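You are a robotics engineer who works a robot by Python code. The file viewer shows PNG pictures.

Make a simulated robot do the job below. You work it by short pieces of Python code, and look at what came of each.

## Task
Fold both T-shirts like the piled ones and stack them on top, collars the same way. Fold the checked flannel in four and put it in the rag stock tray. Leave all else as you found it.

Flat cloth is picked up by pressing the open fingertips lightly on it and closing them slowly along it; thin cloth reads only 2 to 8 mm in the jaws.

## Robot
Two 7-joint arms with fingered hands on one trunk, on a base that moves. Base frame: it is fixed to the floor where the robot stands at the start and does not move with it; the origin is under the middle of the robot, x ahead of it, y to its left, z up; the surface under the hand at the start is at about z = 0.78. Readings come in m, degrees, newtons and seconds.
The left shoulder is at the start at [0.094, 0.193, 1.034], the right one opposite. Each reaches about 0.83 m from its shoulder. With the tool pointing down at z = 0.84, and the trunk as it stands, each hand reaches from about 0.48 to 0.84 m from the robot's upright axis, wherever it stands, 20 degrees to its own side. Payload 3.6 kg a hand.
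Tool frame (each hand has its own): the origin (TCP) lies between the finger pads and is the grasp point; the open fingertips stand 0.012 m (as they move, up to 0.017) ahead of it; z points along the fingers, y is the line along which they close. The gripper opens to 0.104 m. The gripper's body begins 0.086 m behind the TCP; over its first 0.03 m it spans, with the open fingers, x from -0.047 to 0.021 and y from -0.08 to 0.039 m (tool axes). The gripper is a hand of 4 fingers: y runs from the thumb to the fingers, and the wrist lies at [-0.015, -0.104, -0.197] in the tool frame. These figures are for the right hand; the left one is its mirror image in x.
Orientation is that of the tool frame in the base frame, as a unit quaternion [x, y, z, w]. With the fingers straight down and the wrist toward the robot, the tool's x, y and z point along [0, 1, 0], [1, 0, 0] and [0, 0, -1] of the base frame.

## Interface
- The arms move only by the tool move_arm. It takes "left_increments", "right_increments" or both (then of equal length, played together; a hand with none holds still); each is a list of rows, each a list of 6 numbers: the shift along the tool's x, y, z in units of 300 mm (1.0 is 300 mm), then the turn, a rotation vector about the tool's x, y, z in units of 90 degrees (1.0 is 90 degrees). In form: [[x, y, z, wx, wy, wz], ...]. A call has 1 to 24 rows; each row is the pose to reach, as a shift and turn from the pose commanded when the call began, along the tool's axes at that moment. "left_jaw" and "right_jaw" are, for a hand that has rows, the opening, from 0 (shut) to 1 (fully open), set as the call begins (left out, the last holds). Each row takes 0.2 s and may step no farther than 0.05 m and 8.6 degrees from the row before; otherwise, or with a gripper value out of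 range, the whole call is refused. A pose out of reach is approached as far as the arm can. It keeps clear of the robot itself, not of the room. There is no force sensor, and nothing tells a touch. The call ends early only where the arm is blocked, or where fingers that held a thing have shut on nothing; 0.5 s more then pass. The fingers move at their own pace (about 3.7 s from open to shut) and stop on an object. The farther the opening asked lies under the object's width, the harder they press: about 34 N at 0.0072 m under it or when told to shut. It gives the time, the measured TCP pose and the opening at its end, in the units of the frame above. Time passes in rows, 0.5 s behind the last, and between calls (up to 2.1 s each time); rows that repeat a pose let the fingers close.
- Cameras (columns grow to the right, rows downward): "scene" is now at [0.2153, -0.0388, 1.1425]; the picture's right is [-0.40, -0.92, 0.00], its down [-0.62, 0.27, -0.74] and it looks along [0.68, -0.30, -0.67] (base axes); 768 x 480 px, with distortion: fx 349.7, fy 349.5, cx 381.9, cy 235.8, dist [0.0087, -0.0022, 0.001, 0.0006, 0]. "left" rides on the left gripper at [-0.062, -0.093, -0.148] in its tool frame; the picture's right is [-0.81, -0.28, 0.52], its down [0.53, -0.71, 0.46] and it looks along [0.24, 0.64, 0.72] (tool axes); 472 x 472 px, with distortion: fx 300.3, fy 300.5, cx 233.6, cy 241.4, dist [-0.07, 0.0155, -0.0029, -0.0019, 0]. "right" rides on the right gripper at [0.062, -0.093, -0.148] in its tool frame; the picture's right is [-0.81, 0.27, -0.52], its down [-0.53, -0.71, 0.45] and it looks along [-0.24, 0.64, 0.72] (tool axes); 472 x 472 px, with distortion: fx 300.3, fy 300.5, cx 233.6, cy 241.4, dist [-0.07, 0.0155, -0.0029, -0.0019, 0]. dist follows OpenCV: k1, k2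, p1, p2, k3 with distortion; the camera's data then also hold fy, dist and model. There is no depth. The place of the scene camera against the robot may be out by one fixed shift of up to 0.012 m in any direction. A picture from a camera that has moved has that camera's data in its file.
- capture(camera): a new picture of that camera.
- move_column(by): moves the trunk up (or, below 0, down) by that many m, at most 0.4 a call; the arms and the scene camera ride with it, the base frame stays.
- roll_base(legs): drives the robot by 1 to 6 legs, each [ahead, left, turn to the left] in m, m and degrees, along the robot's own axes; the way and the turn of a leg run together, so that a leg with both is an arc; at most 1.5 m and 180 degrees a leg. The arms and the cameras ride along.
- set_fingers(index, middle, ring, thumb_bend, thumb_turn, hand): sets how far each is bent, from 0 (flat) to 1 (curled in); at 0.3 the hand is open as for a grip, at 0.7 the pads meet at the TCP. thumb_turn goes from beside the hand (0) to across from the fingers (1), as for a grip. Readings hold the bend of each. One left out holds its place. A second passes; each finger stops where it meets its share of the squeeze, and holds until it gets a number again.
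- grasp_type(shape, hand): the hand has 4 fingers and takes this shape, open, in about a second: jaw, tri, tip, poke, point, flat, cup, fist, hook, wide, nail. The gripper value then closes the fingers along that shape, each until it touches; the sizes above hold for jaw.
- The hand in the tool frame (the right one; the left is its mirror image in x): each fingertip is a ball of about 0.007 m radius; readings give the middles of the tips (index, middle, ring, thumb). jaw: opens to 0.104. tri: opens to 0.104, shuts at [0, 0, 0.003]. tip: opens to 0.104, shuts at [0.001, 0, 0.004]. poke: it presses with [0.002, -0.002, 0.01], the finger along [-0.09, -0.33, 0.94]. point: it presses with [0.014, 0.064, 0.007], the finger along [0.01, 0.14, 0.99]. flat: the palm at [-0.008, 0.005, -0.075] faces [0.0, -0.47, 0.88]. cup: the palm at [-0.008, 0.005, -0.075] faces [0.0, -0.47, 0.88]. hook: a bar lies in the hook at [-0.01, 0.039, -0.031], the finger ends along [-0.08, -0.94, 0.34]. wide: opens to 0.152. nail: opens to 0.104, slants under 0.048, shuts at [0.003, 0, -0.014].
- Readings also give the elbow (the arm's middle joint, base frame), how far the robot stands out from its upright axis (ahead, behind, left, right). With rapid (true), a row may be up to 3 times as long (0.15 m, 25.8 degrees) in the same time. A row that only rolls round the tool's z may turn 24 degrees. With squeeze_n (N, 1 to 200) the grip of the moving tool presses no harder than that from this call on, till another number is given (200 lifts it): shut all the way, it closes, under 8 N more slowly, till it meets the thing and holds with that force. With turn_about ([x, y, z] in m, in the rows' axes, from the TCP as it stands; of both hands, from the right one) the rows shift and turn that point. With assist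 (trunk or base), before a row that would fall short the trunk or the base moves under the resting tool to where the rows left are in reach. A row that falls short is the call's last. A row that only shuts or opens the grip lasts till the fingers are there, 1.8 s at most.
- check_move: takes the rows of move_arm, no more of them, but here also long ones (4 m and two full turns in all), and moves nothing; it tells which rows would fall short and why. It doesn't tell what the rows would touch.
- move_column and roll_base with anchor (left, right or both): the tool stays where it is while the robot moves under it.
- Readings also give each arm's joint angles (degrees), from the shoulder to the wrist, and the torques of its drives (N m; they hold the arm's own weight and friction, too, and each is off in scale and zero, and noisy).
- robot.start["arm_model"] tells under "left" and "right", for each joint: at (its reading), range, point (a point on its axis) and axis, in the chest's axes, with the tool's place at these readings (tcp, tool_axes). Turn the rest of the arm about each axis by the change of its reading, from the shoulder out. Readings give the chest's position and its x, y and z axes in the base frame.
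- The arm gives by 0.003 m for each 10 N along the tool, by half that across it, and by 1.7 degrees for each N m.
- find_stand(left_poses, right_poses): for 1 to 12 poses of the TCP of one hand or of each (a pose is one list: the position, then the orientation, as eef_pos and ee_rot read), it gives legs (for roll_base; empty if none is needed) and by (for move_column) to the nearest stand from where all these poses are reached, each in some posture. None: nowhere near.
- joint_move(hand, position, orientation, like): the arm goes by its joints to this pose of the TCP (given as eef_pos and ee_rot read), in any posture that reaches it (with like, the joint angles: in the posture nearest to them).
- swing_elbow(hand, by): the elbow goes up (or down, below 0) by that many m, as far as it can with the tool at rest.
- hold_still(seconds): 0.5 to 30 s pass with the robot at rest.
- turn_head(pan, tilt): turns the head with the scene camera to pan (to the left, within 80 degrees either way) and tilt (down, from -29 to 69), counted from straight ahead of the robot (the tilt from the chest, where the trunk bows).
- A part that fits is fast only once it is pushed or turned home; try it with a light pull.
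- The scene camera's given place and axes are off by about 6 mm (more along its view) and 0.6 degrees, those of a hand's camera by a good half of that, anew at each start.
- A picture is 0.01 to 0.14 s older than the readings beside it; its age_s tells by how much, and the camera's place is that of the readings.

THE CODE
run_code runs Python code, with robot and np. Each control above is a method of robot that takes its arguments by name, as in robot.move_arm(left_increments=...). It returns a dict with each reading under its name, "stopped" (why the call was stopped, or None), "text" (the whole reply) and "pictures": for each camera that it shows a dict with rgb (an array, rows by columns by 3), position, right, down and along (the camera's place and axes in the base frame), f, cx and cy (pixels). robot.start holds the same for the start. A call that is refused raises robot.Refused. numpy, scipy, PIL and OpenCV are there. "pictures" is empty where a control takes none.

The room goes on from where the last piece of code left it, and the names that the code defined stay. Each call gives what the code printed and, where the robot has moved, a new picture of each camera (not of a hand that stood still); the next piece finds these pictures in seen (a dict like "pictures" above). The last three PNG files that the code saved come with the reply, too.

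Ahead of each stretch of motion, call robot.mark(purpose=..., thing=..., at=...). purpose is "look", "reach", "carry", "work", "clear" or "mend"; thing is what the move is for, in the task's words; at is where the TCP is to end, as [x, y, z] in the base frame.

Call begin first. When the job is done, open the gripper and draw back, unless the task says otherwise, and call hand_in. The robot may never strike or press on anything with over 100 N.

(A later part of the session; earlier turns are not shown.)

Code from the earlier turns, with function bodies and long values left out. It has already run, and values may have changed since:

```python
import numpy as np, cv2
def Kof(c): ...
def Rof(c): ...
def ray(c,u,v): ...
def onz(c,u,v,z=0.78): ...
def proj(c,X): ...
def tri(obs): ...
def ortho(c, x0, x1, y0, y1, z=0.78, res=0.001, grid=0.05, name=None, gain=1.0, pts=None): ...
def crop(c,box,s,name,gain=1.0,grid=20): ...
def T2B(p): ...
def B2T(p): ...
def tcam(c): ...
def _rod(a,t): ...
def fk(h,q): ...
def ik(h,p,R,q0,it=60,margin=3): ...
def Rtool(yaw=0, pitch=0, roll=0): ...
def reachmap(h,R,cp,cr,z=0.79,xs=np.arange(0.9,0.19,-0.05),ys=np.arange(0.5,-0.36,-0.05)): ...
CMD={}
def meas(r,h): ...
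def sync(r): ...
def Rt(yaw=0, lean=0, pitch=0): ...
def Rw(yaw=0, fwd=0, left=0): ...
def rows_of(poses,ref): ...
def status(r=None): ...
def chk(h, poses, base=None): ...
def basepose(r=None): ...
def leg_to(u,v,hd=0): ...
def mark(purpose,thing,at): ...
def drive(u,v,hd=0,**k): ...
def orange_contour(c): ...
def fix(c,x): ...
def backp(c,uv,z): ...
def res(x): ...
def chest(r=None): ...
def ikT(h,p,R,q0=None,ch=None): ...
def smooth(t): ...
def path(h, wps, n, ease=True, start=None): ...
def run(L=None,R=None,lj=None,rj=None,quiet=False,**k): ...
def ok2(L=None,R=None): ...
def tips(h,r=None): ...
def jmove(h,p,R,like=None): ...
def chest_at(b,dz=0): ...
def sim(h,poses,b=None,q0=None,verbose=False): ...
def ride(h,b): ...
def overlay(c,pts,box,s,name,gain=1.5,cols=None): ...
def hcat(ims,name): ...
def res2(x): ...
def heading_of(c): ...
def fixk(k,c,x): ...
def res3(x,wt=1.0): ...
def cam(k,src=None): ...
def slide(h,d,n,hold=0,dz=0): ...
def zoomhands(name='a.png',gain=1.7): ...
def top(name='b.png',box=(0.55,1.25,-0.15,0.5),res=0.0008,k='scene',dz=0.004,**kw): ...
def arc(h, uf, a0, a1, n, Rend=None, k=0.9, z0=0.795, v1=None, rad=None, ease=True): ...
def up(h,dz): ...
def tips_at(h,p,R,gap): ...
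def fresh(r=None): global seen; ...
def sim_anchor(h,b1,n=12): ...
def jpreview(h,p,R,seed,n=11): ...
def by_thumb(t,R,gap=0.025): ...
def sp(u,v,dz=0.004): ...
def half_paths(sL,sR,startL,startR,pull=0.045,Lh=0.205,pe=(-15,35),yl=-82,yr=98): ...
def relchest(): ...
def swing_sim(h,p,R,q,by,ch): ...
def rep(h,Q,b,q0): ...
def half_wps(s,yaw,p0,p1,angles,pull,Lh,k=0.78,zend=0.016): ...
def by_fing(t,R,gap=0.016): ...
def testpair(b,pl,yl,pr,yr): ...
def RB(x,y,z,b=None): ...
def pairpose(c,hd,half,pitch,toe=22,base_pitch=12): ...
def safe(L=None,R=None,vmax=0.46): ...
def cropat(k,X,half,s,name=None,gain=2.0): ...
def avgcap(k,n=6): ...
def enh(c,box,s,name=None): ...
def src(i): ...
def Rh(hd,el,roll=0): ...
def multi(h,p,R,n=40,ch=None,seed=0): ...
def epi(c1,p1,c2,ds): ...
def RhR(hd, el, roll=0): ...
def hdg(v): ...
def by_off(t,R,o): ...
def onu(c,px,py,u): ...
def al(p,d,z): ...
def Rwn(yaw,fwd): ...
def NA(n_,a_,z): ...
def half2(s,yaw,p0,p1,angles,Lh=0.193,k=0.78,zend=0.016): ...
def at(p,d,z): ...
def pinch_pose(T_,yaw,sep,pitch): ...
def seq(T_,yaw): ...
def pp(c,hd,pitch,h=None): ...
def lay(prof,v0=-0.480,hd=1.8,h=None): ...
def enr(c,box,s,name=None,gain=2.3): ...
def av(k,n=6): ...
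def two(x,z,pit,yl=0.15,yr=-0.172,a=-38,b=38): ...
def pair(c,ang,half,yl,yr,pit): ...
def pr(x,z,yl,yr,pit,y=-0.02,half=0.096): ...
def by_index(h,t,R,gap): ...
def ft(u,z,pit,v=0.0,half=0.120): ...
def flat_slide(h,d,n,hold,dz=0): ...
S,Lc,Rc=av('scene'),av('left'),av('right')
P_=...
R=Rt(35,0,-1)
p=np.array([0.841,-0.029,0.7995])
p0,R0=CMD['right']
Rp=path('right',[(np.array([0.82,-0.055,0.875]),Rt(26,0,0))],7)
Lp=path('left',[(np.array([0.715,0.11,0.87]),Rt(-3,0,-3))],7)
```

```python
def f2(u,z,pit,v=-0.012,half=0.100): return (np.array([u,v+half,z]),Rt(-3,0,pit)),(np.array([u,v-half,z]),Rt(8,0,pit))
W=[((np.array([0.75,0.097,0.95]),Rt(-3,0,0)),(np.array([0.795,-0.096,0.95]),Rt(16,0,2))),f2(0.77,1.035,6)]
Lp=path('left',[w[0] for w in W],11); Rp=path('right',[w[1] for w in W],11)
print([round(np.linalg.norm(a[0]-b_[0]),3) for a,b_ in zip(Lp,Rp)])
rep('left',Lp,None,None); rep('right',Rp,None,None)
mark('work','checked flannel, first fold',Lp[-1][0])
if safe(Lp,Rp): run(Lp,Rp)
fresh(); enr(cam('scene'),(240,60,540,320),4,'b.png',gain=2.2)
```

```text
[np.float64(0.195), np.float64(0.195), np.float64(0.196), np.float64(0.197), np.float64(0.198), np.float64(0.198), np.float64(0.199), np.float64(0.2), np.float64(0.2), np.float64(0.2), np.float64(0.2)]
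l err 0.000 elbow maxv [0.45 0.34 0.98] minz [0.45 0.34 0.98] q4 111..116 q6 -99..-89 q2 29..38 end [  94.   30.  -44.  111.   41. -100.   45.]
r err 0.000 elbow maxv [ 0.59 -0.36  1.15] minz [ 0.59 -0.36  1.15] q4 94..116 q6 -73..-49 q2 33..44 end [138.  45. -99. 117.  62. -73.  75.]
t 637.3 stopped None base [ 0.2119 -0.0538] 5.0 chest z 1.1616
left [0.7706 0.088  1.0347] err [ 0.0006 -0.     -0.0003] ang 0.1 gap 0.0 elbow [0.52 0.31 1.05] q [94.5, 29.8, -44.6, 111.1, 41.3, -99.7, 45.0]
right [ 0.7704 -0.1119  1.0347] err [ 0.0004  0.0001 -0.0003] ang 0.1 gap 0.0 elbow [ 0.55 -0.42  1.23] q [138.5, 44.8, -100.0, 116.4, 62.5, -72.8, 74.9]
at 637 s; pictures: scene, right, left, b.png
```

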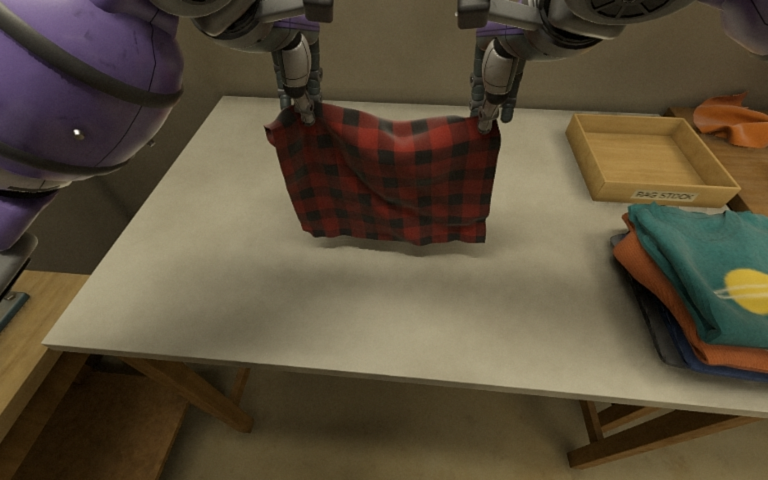

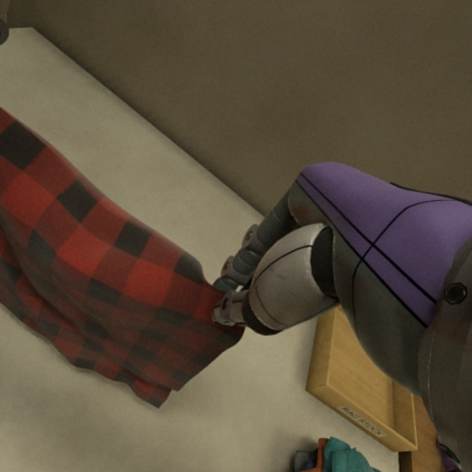

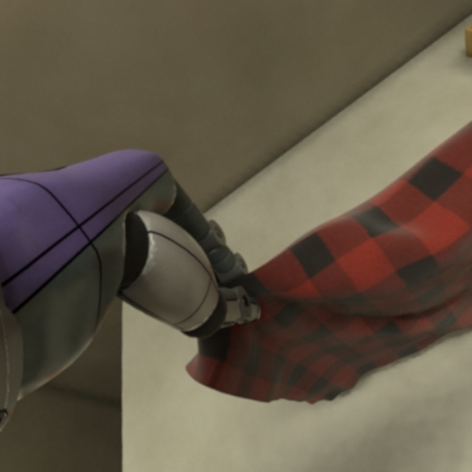

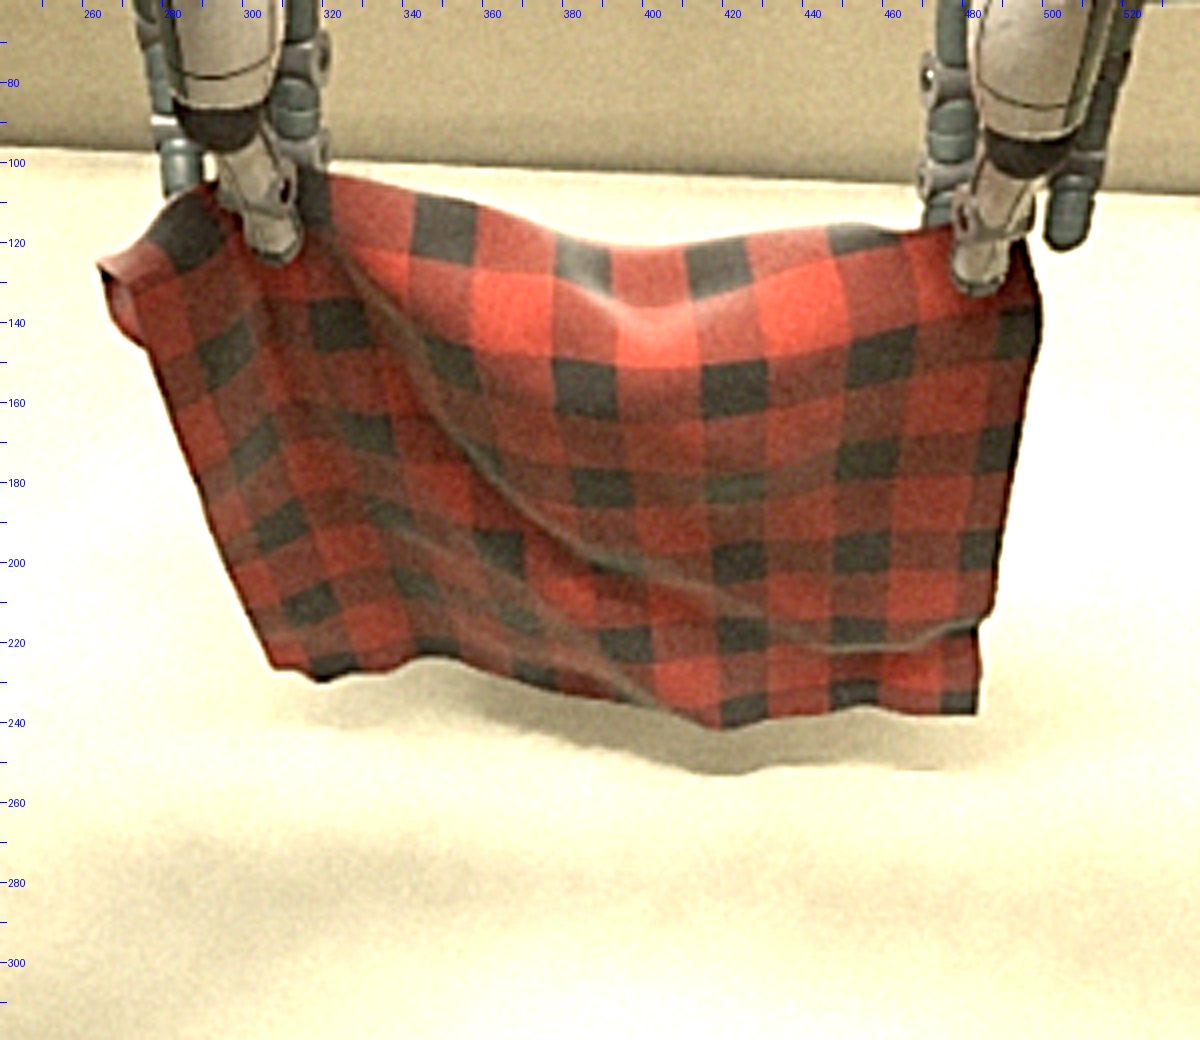

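```python
cs=av('scene'); cl=av('left'); cr=av('right')
status()
enr(cs,(300,60,660,360),3,'a.png',gain=1.8)
a=enr(cl,(0,0,472,472),2,'b.png',gain=1.6); b=enr(cr,(0,0,472,472),2,'c.png',gain=1.6)
print(tri([(cs,483,238),(cr,160,407)]))
print(cs['position'],cl['position'],cr['position'])
```

```text
t 637.3 stopped None base [ 0.2119 -0.0538] 5.0 chest z 1.1616
left [0.7706 0.088  1.0347] err [ 0.0006 -0.     -0.0003] ang 0.1 gap 0.0 elbow [0.52 0.31 1.05] q [94.5, 29.8, -44.6, 111.1, 41.3, -99.7, 45.0]
right [ 0.7704 -0.1119  1.0347] err [ 0.0004  0.0001 -0.0003] ang 0.1 gap 0.0 elbow [ 0.55 -0.42  1.23] q [138.5, 44.8, -100.0, 116.4, 62.5, -72.8, 74.9]
(array([ 0.7542, -0.1542,  0.8417]), [0.0021, 0.0021])
[ 0.4051 -0.0315  1.2569] [0.6604 0.0349 1.1678] [ 0.6533 -0.064   1.1743]
at 640 s; pictures: a.png, b.png, c.png
```

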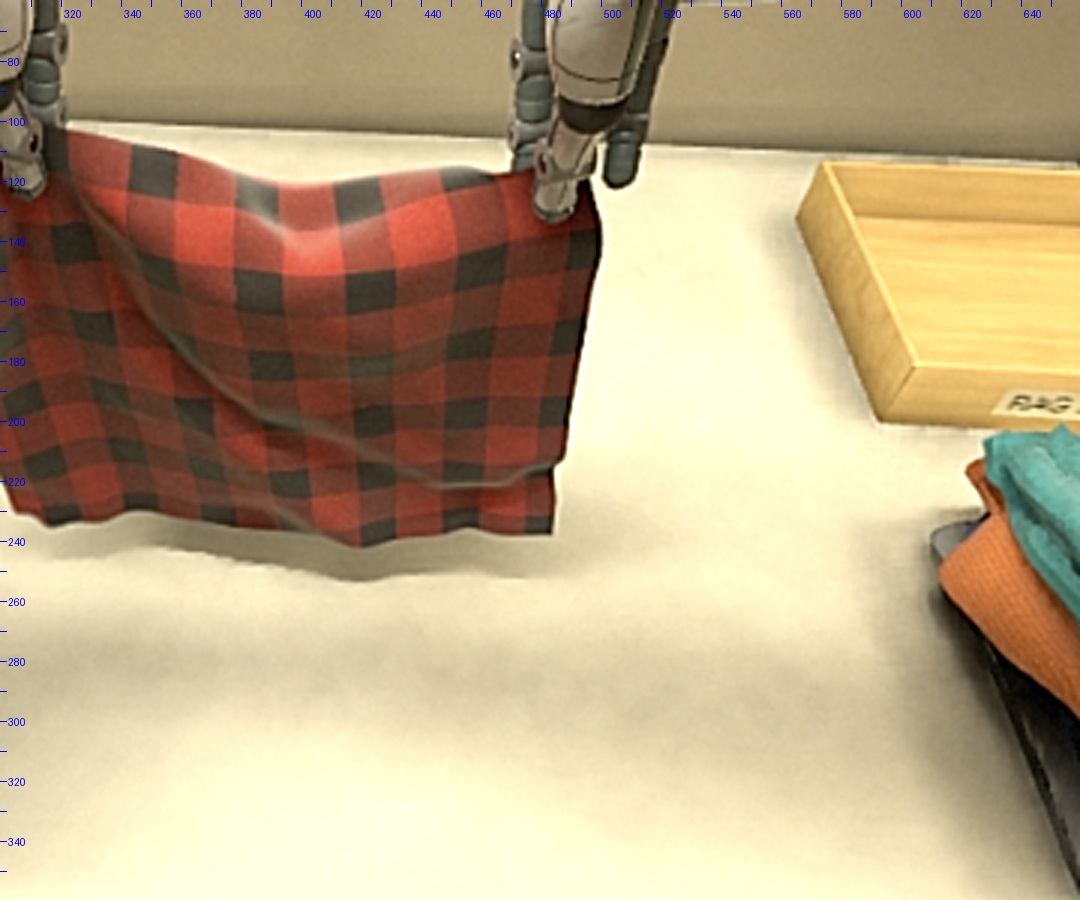

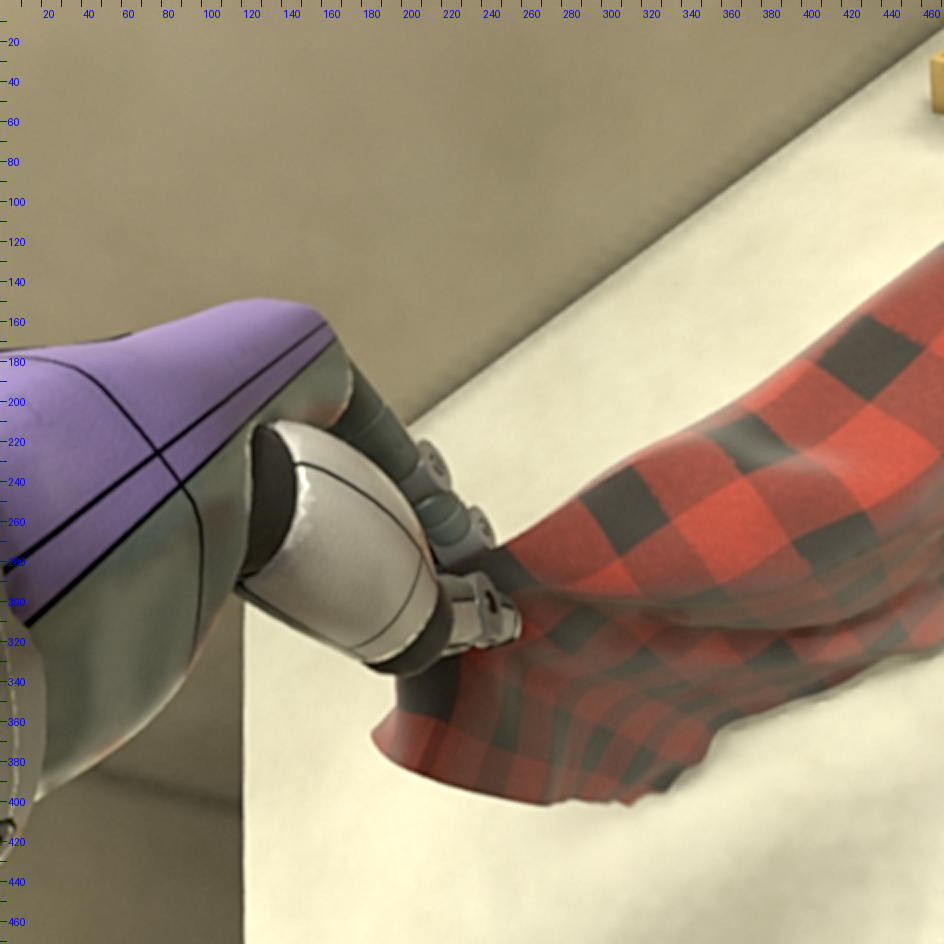

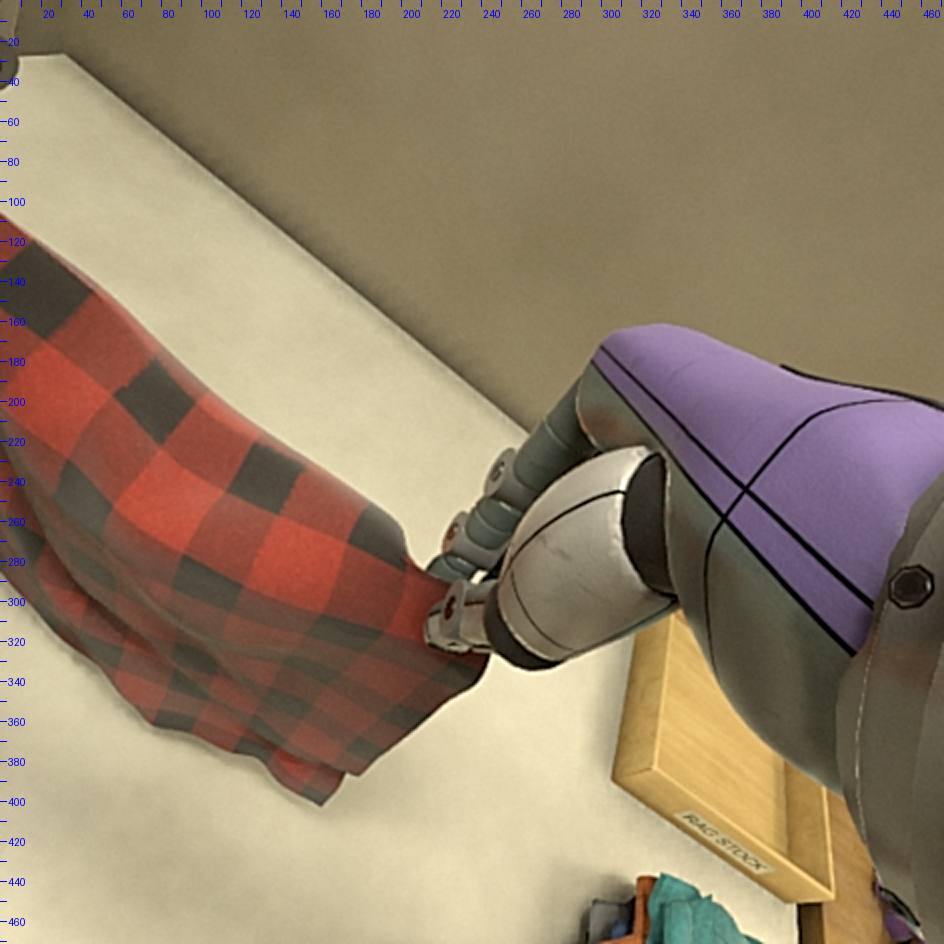

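```python
def two(wl,n,ease=True):
    return path('left',[w[0] for w in wl],n,ease),path('right',[w[1] for w in wl],n,ease)
W=[f2(0.772,0.990,5,half=0.104),f2(0.800,0.972,4,half=0.106),f2(0.840,0.957,3,half=0.106)]
L,R=two(W,12)
if safe(L,R):
    mark('work','checked flannel: lay the lower half down for the first fold',(0.84,-0.012,0.957))
    run(L,R)
cs=av('scene'); enr(cs,(260,80,560,320),4,'a.png',gain=1.7)
```

```text
t 643.0 stopped None base [ 0.2119 -0.0539] 5.0 chest z 1.1618
left [0.841  0.0942 0.9563] err [ 0.001   0.0002 -0.0007] ang 0.3 gap 0.0 elbow [0.52 0.28 1.03] q [91.7, 25.5, -49.0, 91.2, 37.5, -84.6, 37.1]
right [ 0.8402 -0.118   0.9569] err [ 0.0002  0.     -0.0001] ang 0.2 gap 0.0 elbow [ 0.57 -0.39  1.19] q [128.3, 39.6, -102.9, 98.6, 59.1, -61.7, 67.0]
at 643 s; pictures: scene, right, left, a.png
```

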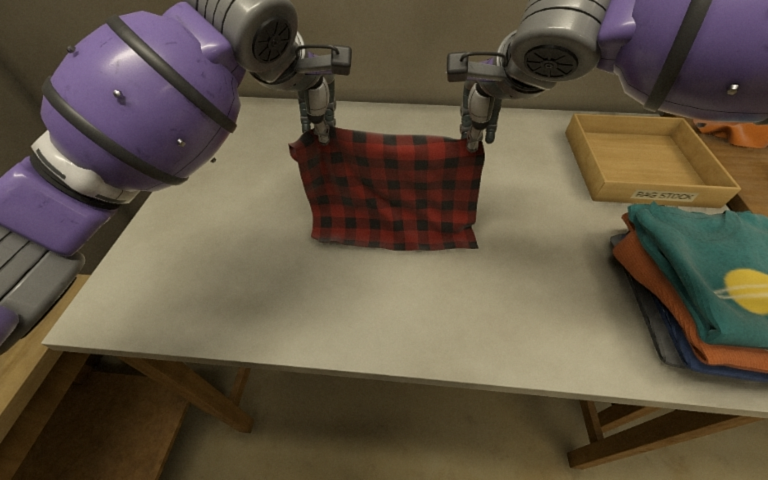

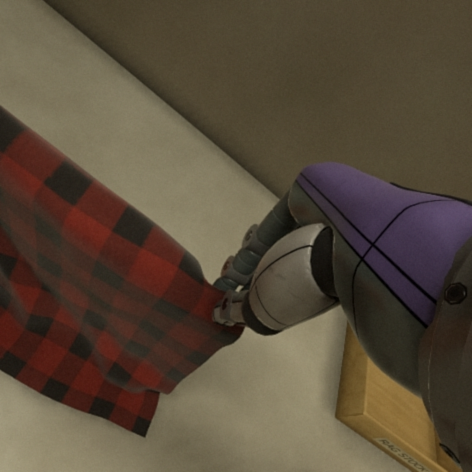

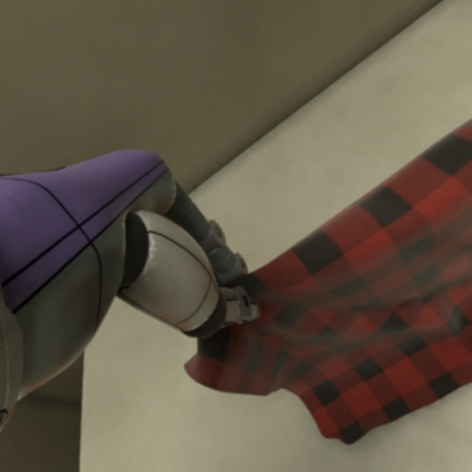

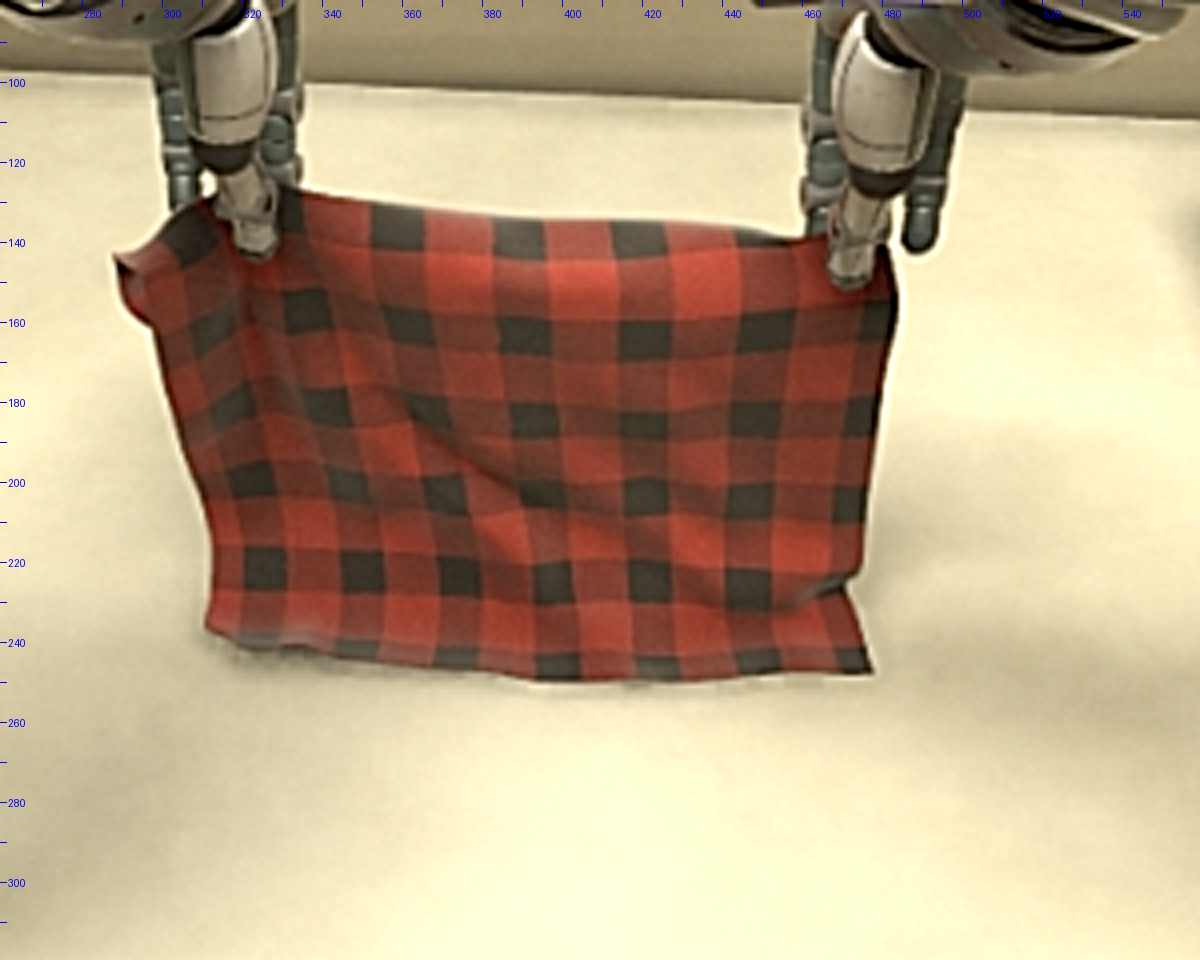

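```python
cl=av('left'); cr=av('right')
enr(cl,(220,300,472,472),4,'a.png',gain=2.2)
enr(cs,(295,195,405,265),9,'b.png',gain=1.8)
o=ortho(cs,0.70,0.92,-0.20,0.18,z=0.781,res=0.0004,gain=1.9,name='c.png')
print(onz(cs,475,247,0.781),onz(cs,400,250,0.781),onz(cs,330,242,0.781),onz(cs,309,237,0.781))
```

```text
[ 0.7836 -0.1544  0.781 ] [ 0.7662 -0.0269  0.781 ] [0.7733 0.0954 0.781 ] [0.7812 0.1343 0.781 ]
at 643 s; pictures: a.png, b.png, c.png
```

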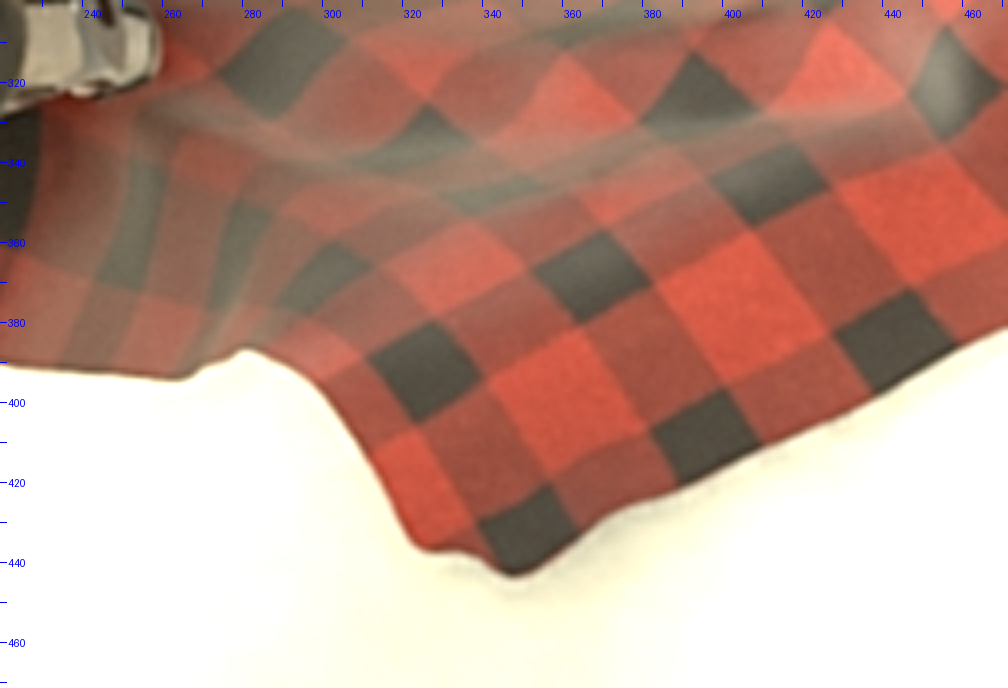

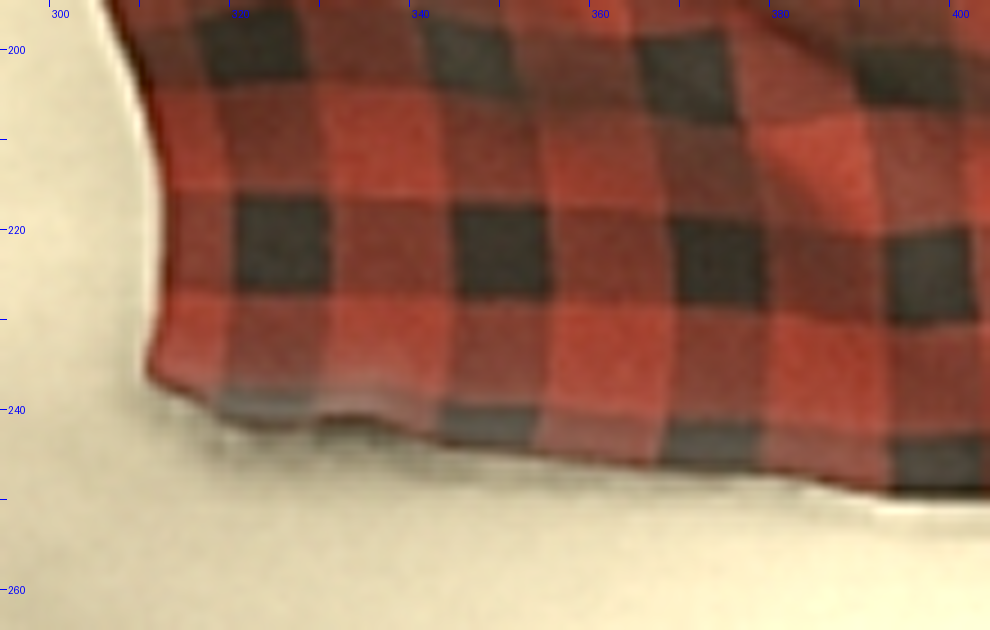

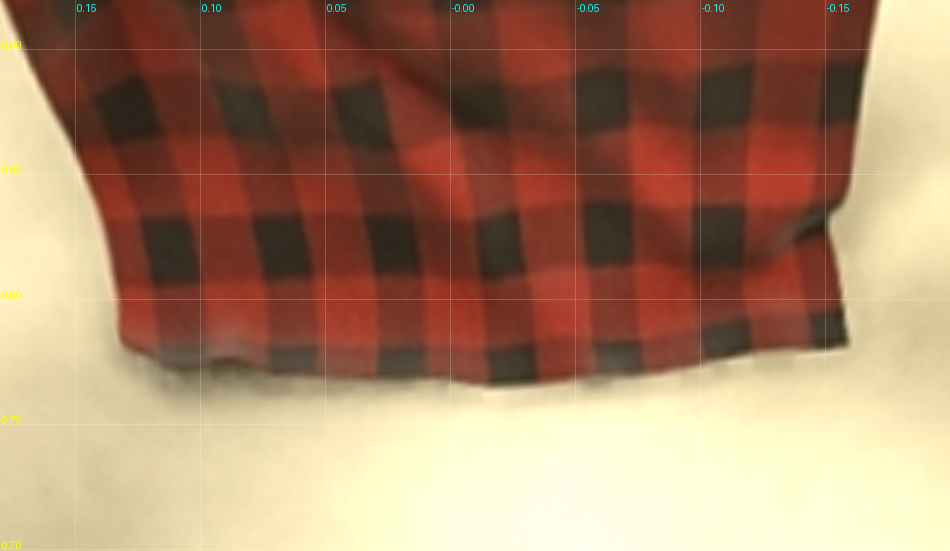

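```python
W=[f2(0.872,0.925,3,half=0.106),f2(0.900,0.888,4,half=0.106),f2(0.918,0.862,6,half=0.106)]
L,R=two(W,11)
if safe(L,R):
    mark('work','checked flannel: lay the lower half down for the first fold',(0.918,-0.012,0.862))
    run(L,R)
cs=av('scene'); enr(cs,(270,110,520,270),4,'a.png',gain=1.7)
o=ortho(cs,0.72,1.0,-0.20,0.18,z=0.782,res=0.0004,gain=1.9,name='c.png')
```

```text
t 646.1 stopped None base [ 0.212  -0.0539] 5.0 chest z 1.1618
left [0.9187 0.0938 0.8618] err [ 0.0007 -0.0002 -0.0002] ang 0.3 gap 0.0 elbow [0.53 0.24 1.01] q [89.2, 16.3, -51.5, 64.3, 31.2, -61.5, 29.4]
right [ 0.9181 -0.1183  0.8618] err [ 0.0001 -0.0003 -0.0002] ang 0.2 gap 0.0 elbow [ 0.6  -0.34  1.13] q [116.7, 29.6, -105.9, 74.2, 52.9, -45.6, 63.3]
at 646 s; pictures: scene, right, left, a.png, c.png
```

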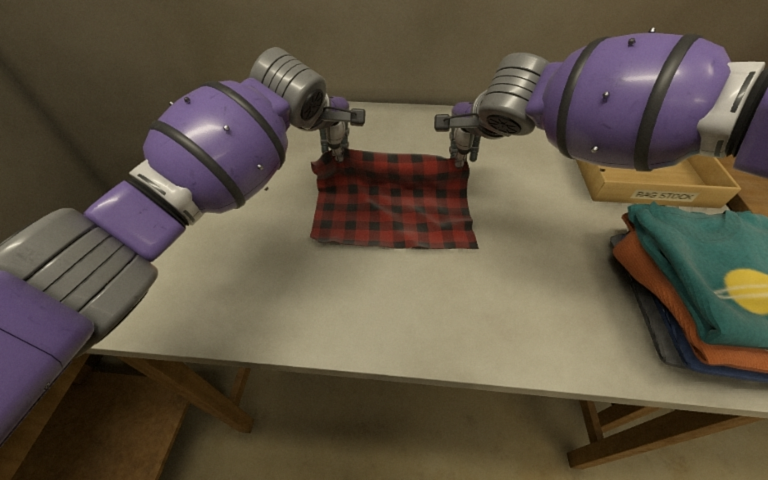

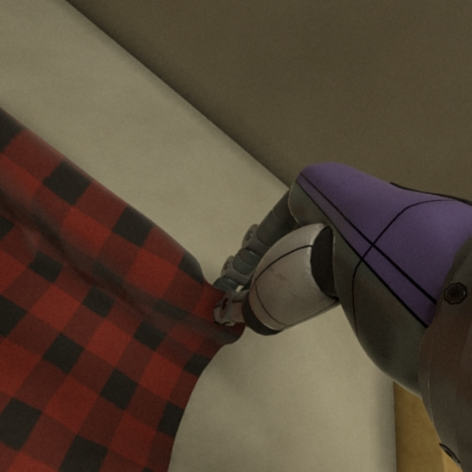

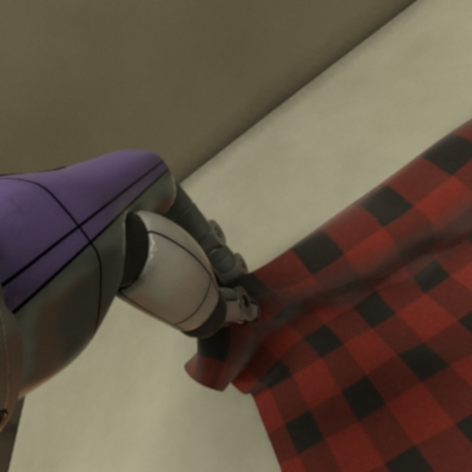

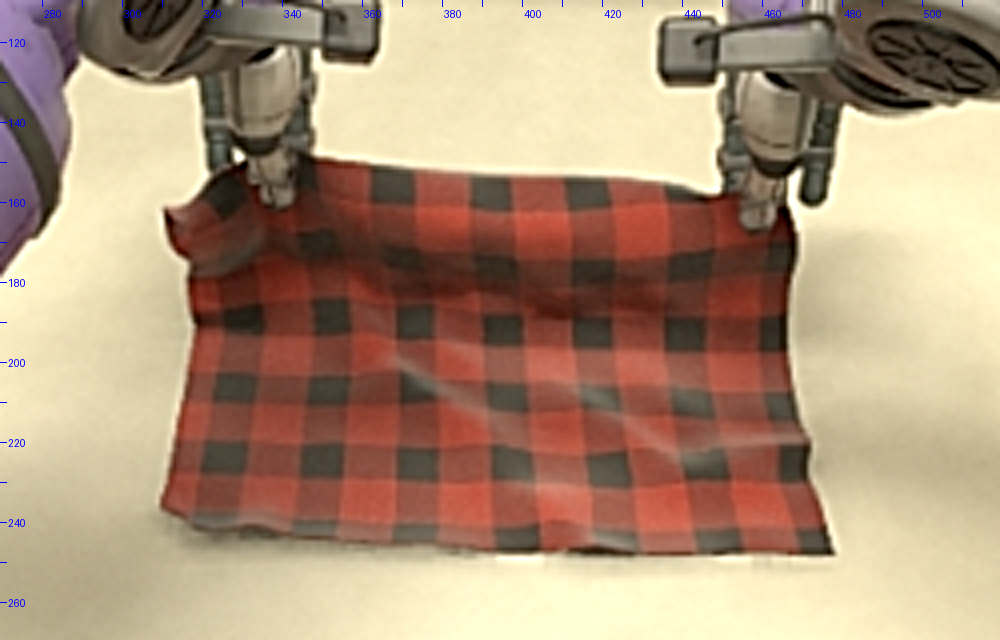

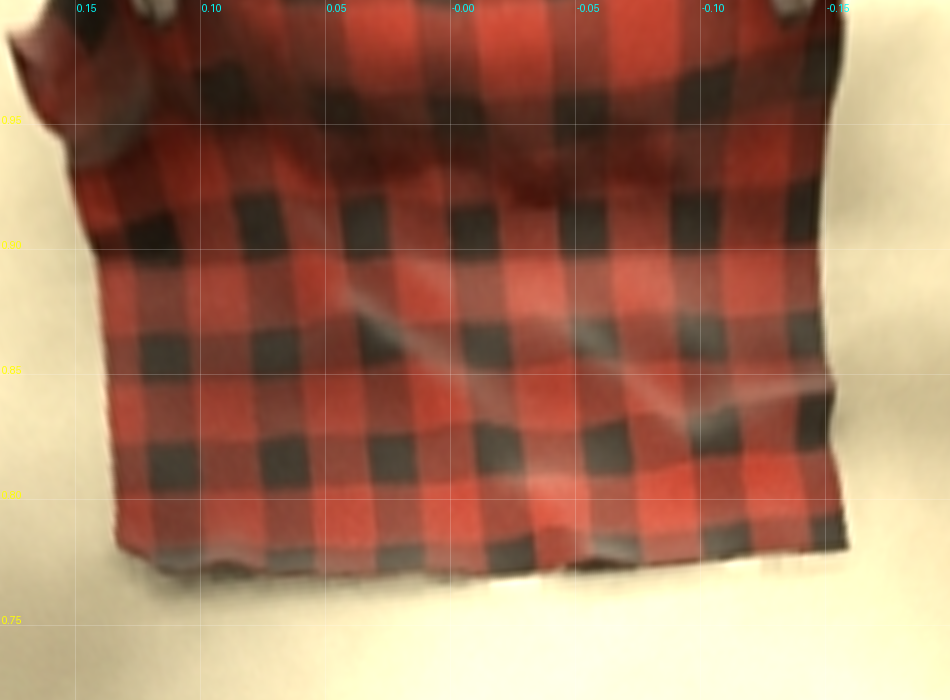

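```python
W=[f2(0.885,0.857,12,half=0.106),f2(0.850,0.835,19,half=0.106)]
L,R=two(W,8)
if safe(L,R):
    mark('work','checked flannel: fold the upper half over the lower',(0.85,-0.012,0.835))
    run(L,R)
cs=av('scene'); enr(cs,(270,130,520,270),4,'a.png',gain=1.8)
cl=av('left'); enr(cl,(140,220,400,472),3.5,'b.png',gain=2.2)
cr=av('right'); enr(cr,(60,220,320,472),3.5,'c.png',gain=2.2)
```

```text
t 648.2 stopped None base [ 0.212  -0.0539] 5.0 chest z 1.1611
left [0.8504 0.0934 0.8353] err [ 0.0004 -0.0006  0.0003] ang 0.2 gap 0.0 elbow [0.46 0.29 0.96] q [72.3, 28.7, -52.3, 93.7, 12.0, -57.8, 47.2]
right [ 0.8506 -0.1174  0.8352] err [0.0006 0.0006 0.0002] ang 0.1 gap 0.0 elbow [ 0.57 -0.39  1.09] q [108.1, 40.2, -105.3, 100.1, 14.5, -54.8, 92.3]
at 649 s; pictures: scene, right, left, a.png, b.png, c.png
```

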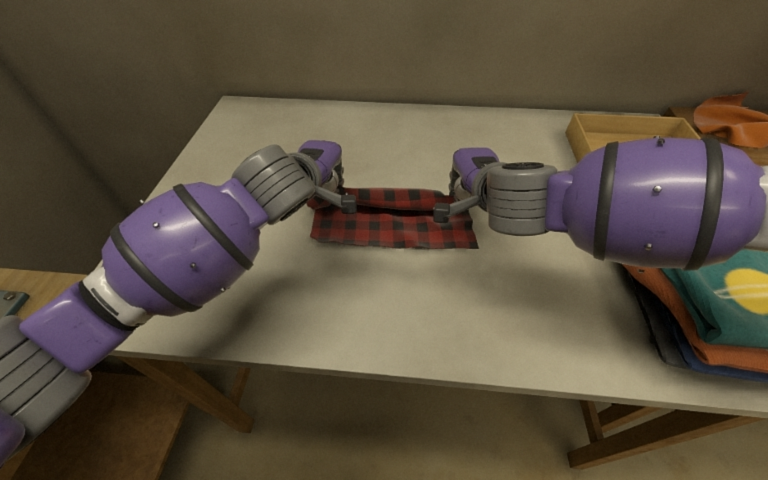

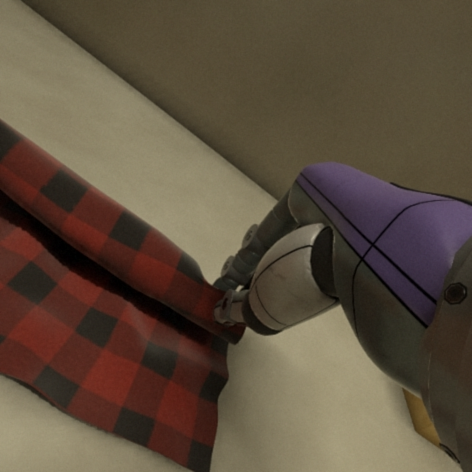

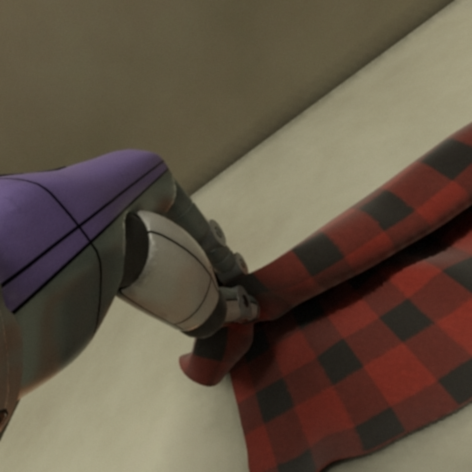

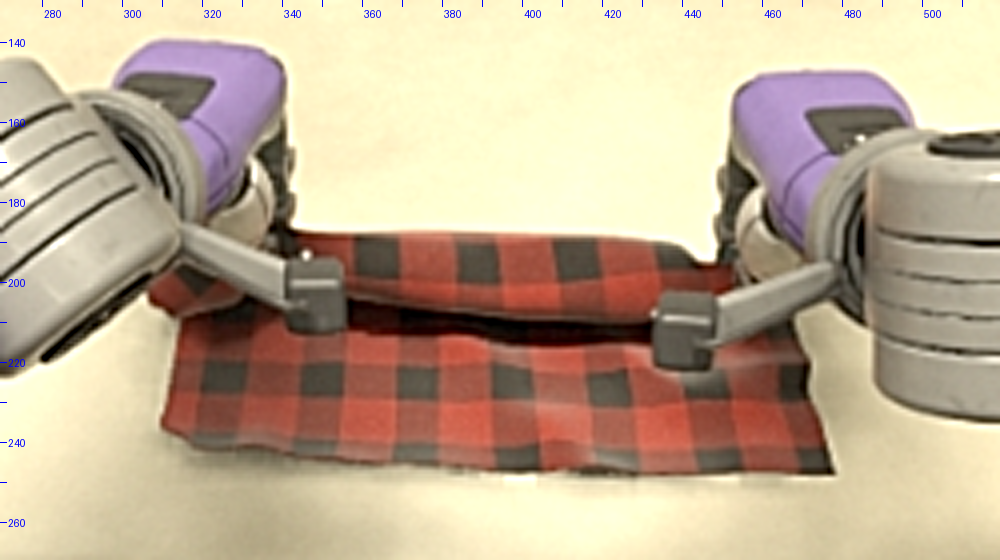

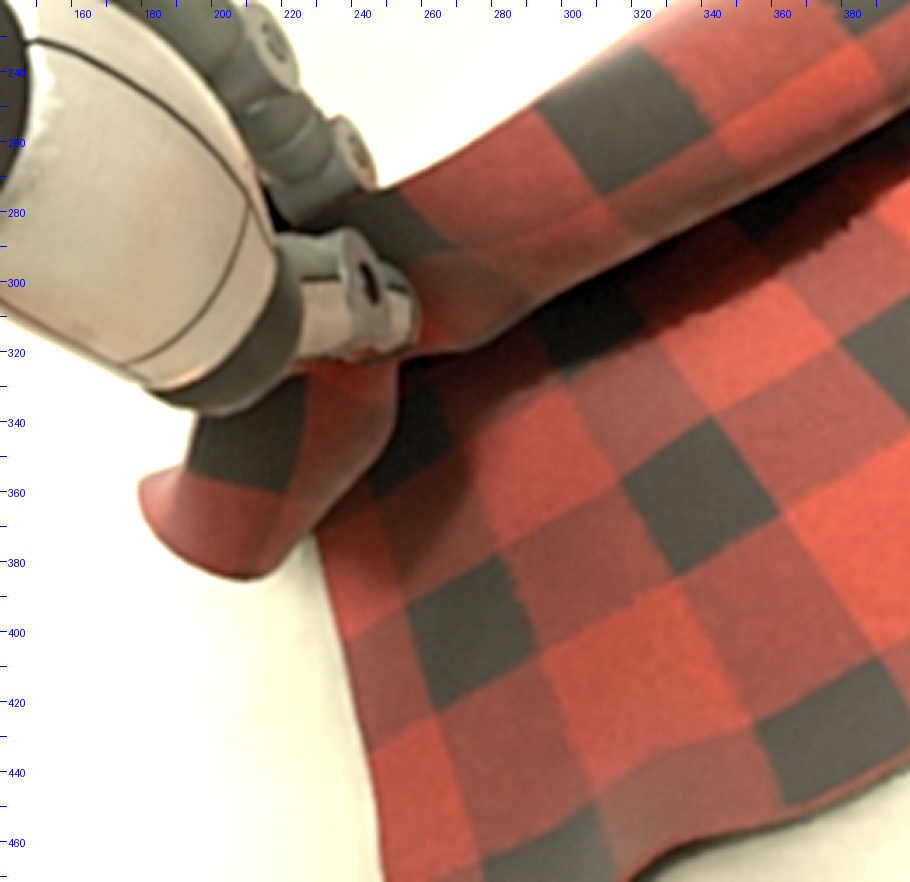

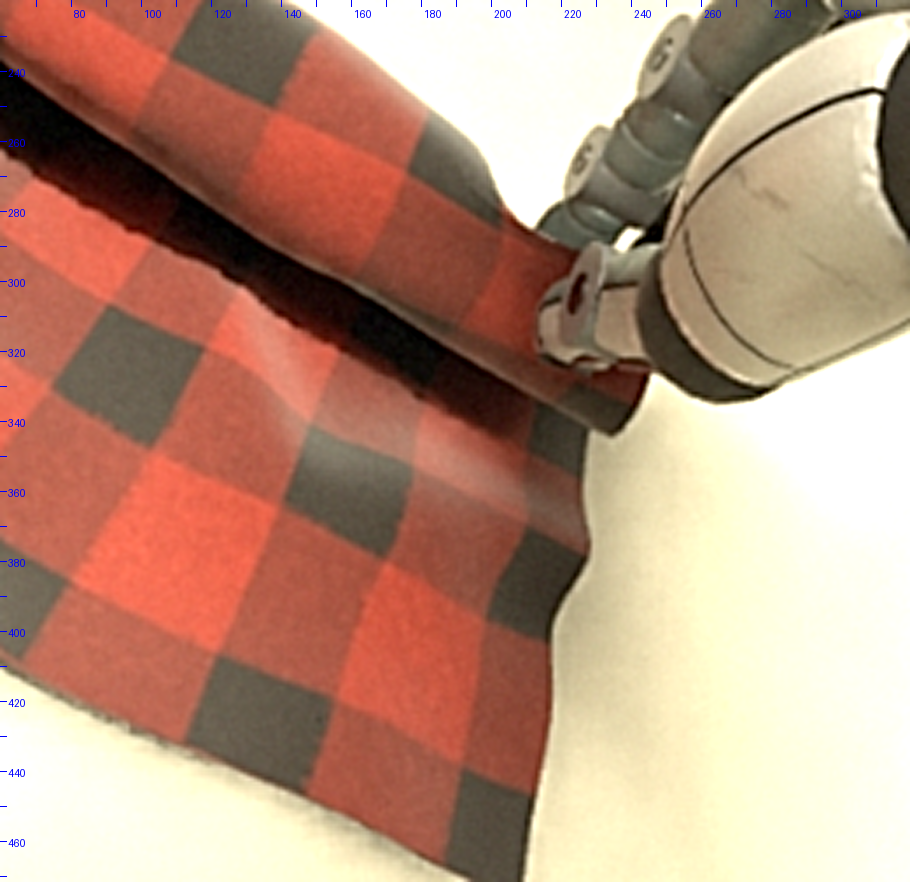

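```python
W=[f2(0.851,0.804,21,half=0.106)]
L,R=two(W,5)
if safe(L,R):
    mark('work','checked flannel: set the upper half down',(0.851,-0.012,0.804))
    run(L,R)
print(tips('left').round(4),tips('right').round(4))
g=0.0375
tl=np.array([0.846,tips('left')[0][1],0.801]); tr=np.array([0.846,tips('right')[0][1],0.801])
wl=by_index('left',tl,Rt(-3,0,8),g); wr=by_index('right',tr,Rt(5,0,8),g)
print(wl[0],wr[0],tips_at('left',*wl,g),tips_at('right',*wr,g))
L=path('left',[wl],8,ease=False); R=path('right',[wr],8,ease=False)
if safe(L,R):
    mark('work','checked flannel: let go and tip the hem over toward the near edge',(wl[0]+wr[0])/2)
    run(L,R,lj=0.36,rj=0.36)
cs=av('scene'); enr(cs,(270,130,520,270),4,'a.png',gain=1.8)
cl=av('left'); enr(cl,(140,150,472,472),3,'b.png',gain=2.2)
cr=av('right'); enr(cr,(0,150,332,472),3,'c.png',gain=2.2)
```

```text
t 650.1 stopped None base [ 0.2119 -0.0539] 5.0 chest z 1.1611
left [0.8516 0.0941 0.8038] err [ 0.0006  0.0001 -0.0002] ang 0.2 gap 0.0 elbow [0.45 0.29 0.94] q [68.7, 27.6, -52.5, 90.4, 6.1, -52.0, 49.2]
right [ 0.8513 -0.1179  0.8039] err [ 0.0003  0.0001 -0.0001] ang 0.2 gap 0.0 elbow [ 0.57 -0.39  1.07] q [103.7, 38.8, -106.0, 96.9, 6.8, -53.6, 97.1]
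[[0.8576 0.0889 0.8006]
 [0.856  0.1043 0.8008]
 [0.8535 0.1212 0.8042]
 [0.8438 0.0943 0.7965]] [[ 0.857  -0.1114  0.8006]
 [ 0.8599 -0.129   0.7995]
 [ 0.8548 -0.1449  0.8032]
 [ 0.8448 -0.1198  0.7975]]
[0.8203 0.0963 0.8014] [ 0.8206 -0.1196  0.8014] [[0.846  0.0889 0.801 ]
 [0.8469 0.1059 0.801 ]
 [0.8472 0.1219 0.805 ]
 [0.7952 0.0976 0.7948]] [[ 0.846  -0.1114  0.801 ]
 [ 0.8475 -0.1283  0.801 ]
 [ 0.8483 -0.1443  0.805 ]
 [ 0.7956 -0.1218  0.7948]]
t 652.0 stopped None base [ 0.2119 -0.0538] 5.0 chest z 1.1615
left [0.8208 0.0962 0.8016] err [ 0.0005 -0.0001  0.0002] ang 0.3 gap 0.0389 elbow [0.46 0.3  0.96] q [73.1, 29.2, -54.2, 92.5, 21.0, -63.7, 44.1]
right [ 0.821  -0.1198  0.8016] err [ 0.0004 -0.0002  0.0002] ang 0.3 gap 0.0374 elbow [ 0.57 -0.39  1.09] q [108.0, 38.5, -106.2, 98.9, 27.2, -57.2, 88.4]
at 652 s; pictures: scene, right, left, a.png, b.png, c.png
```

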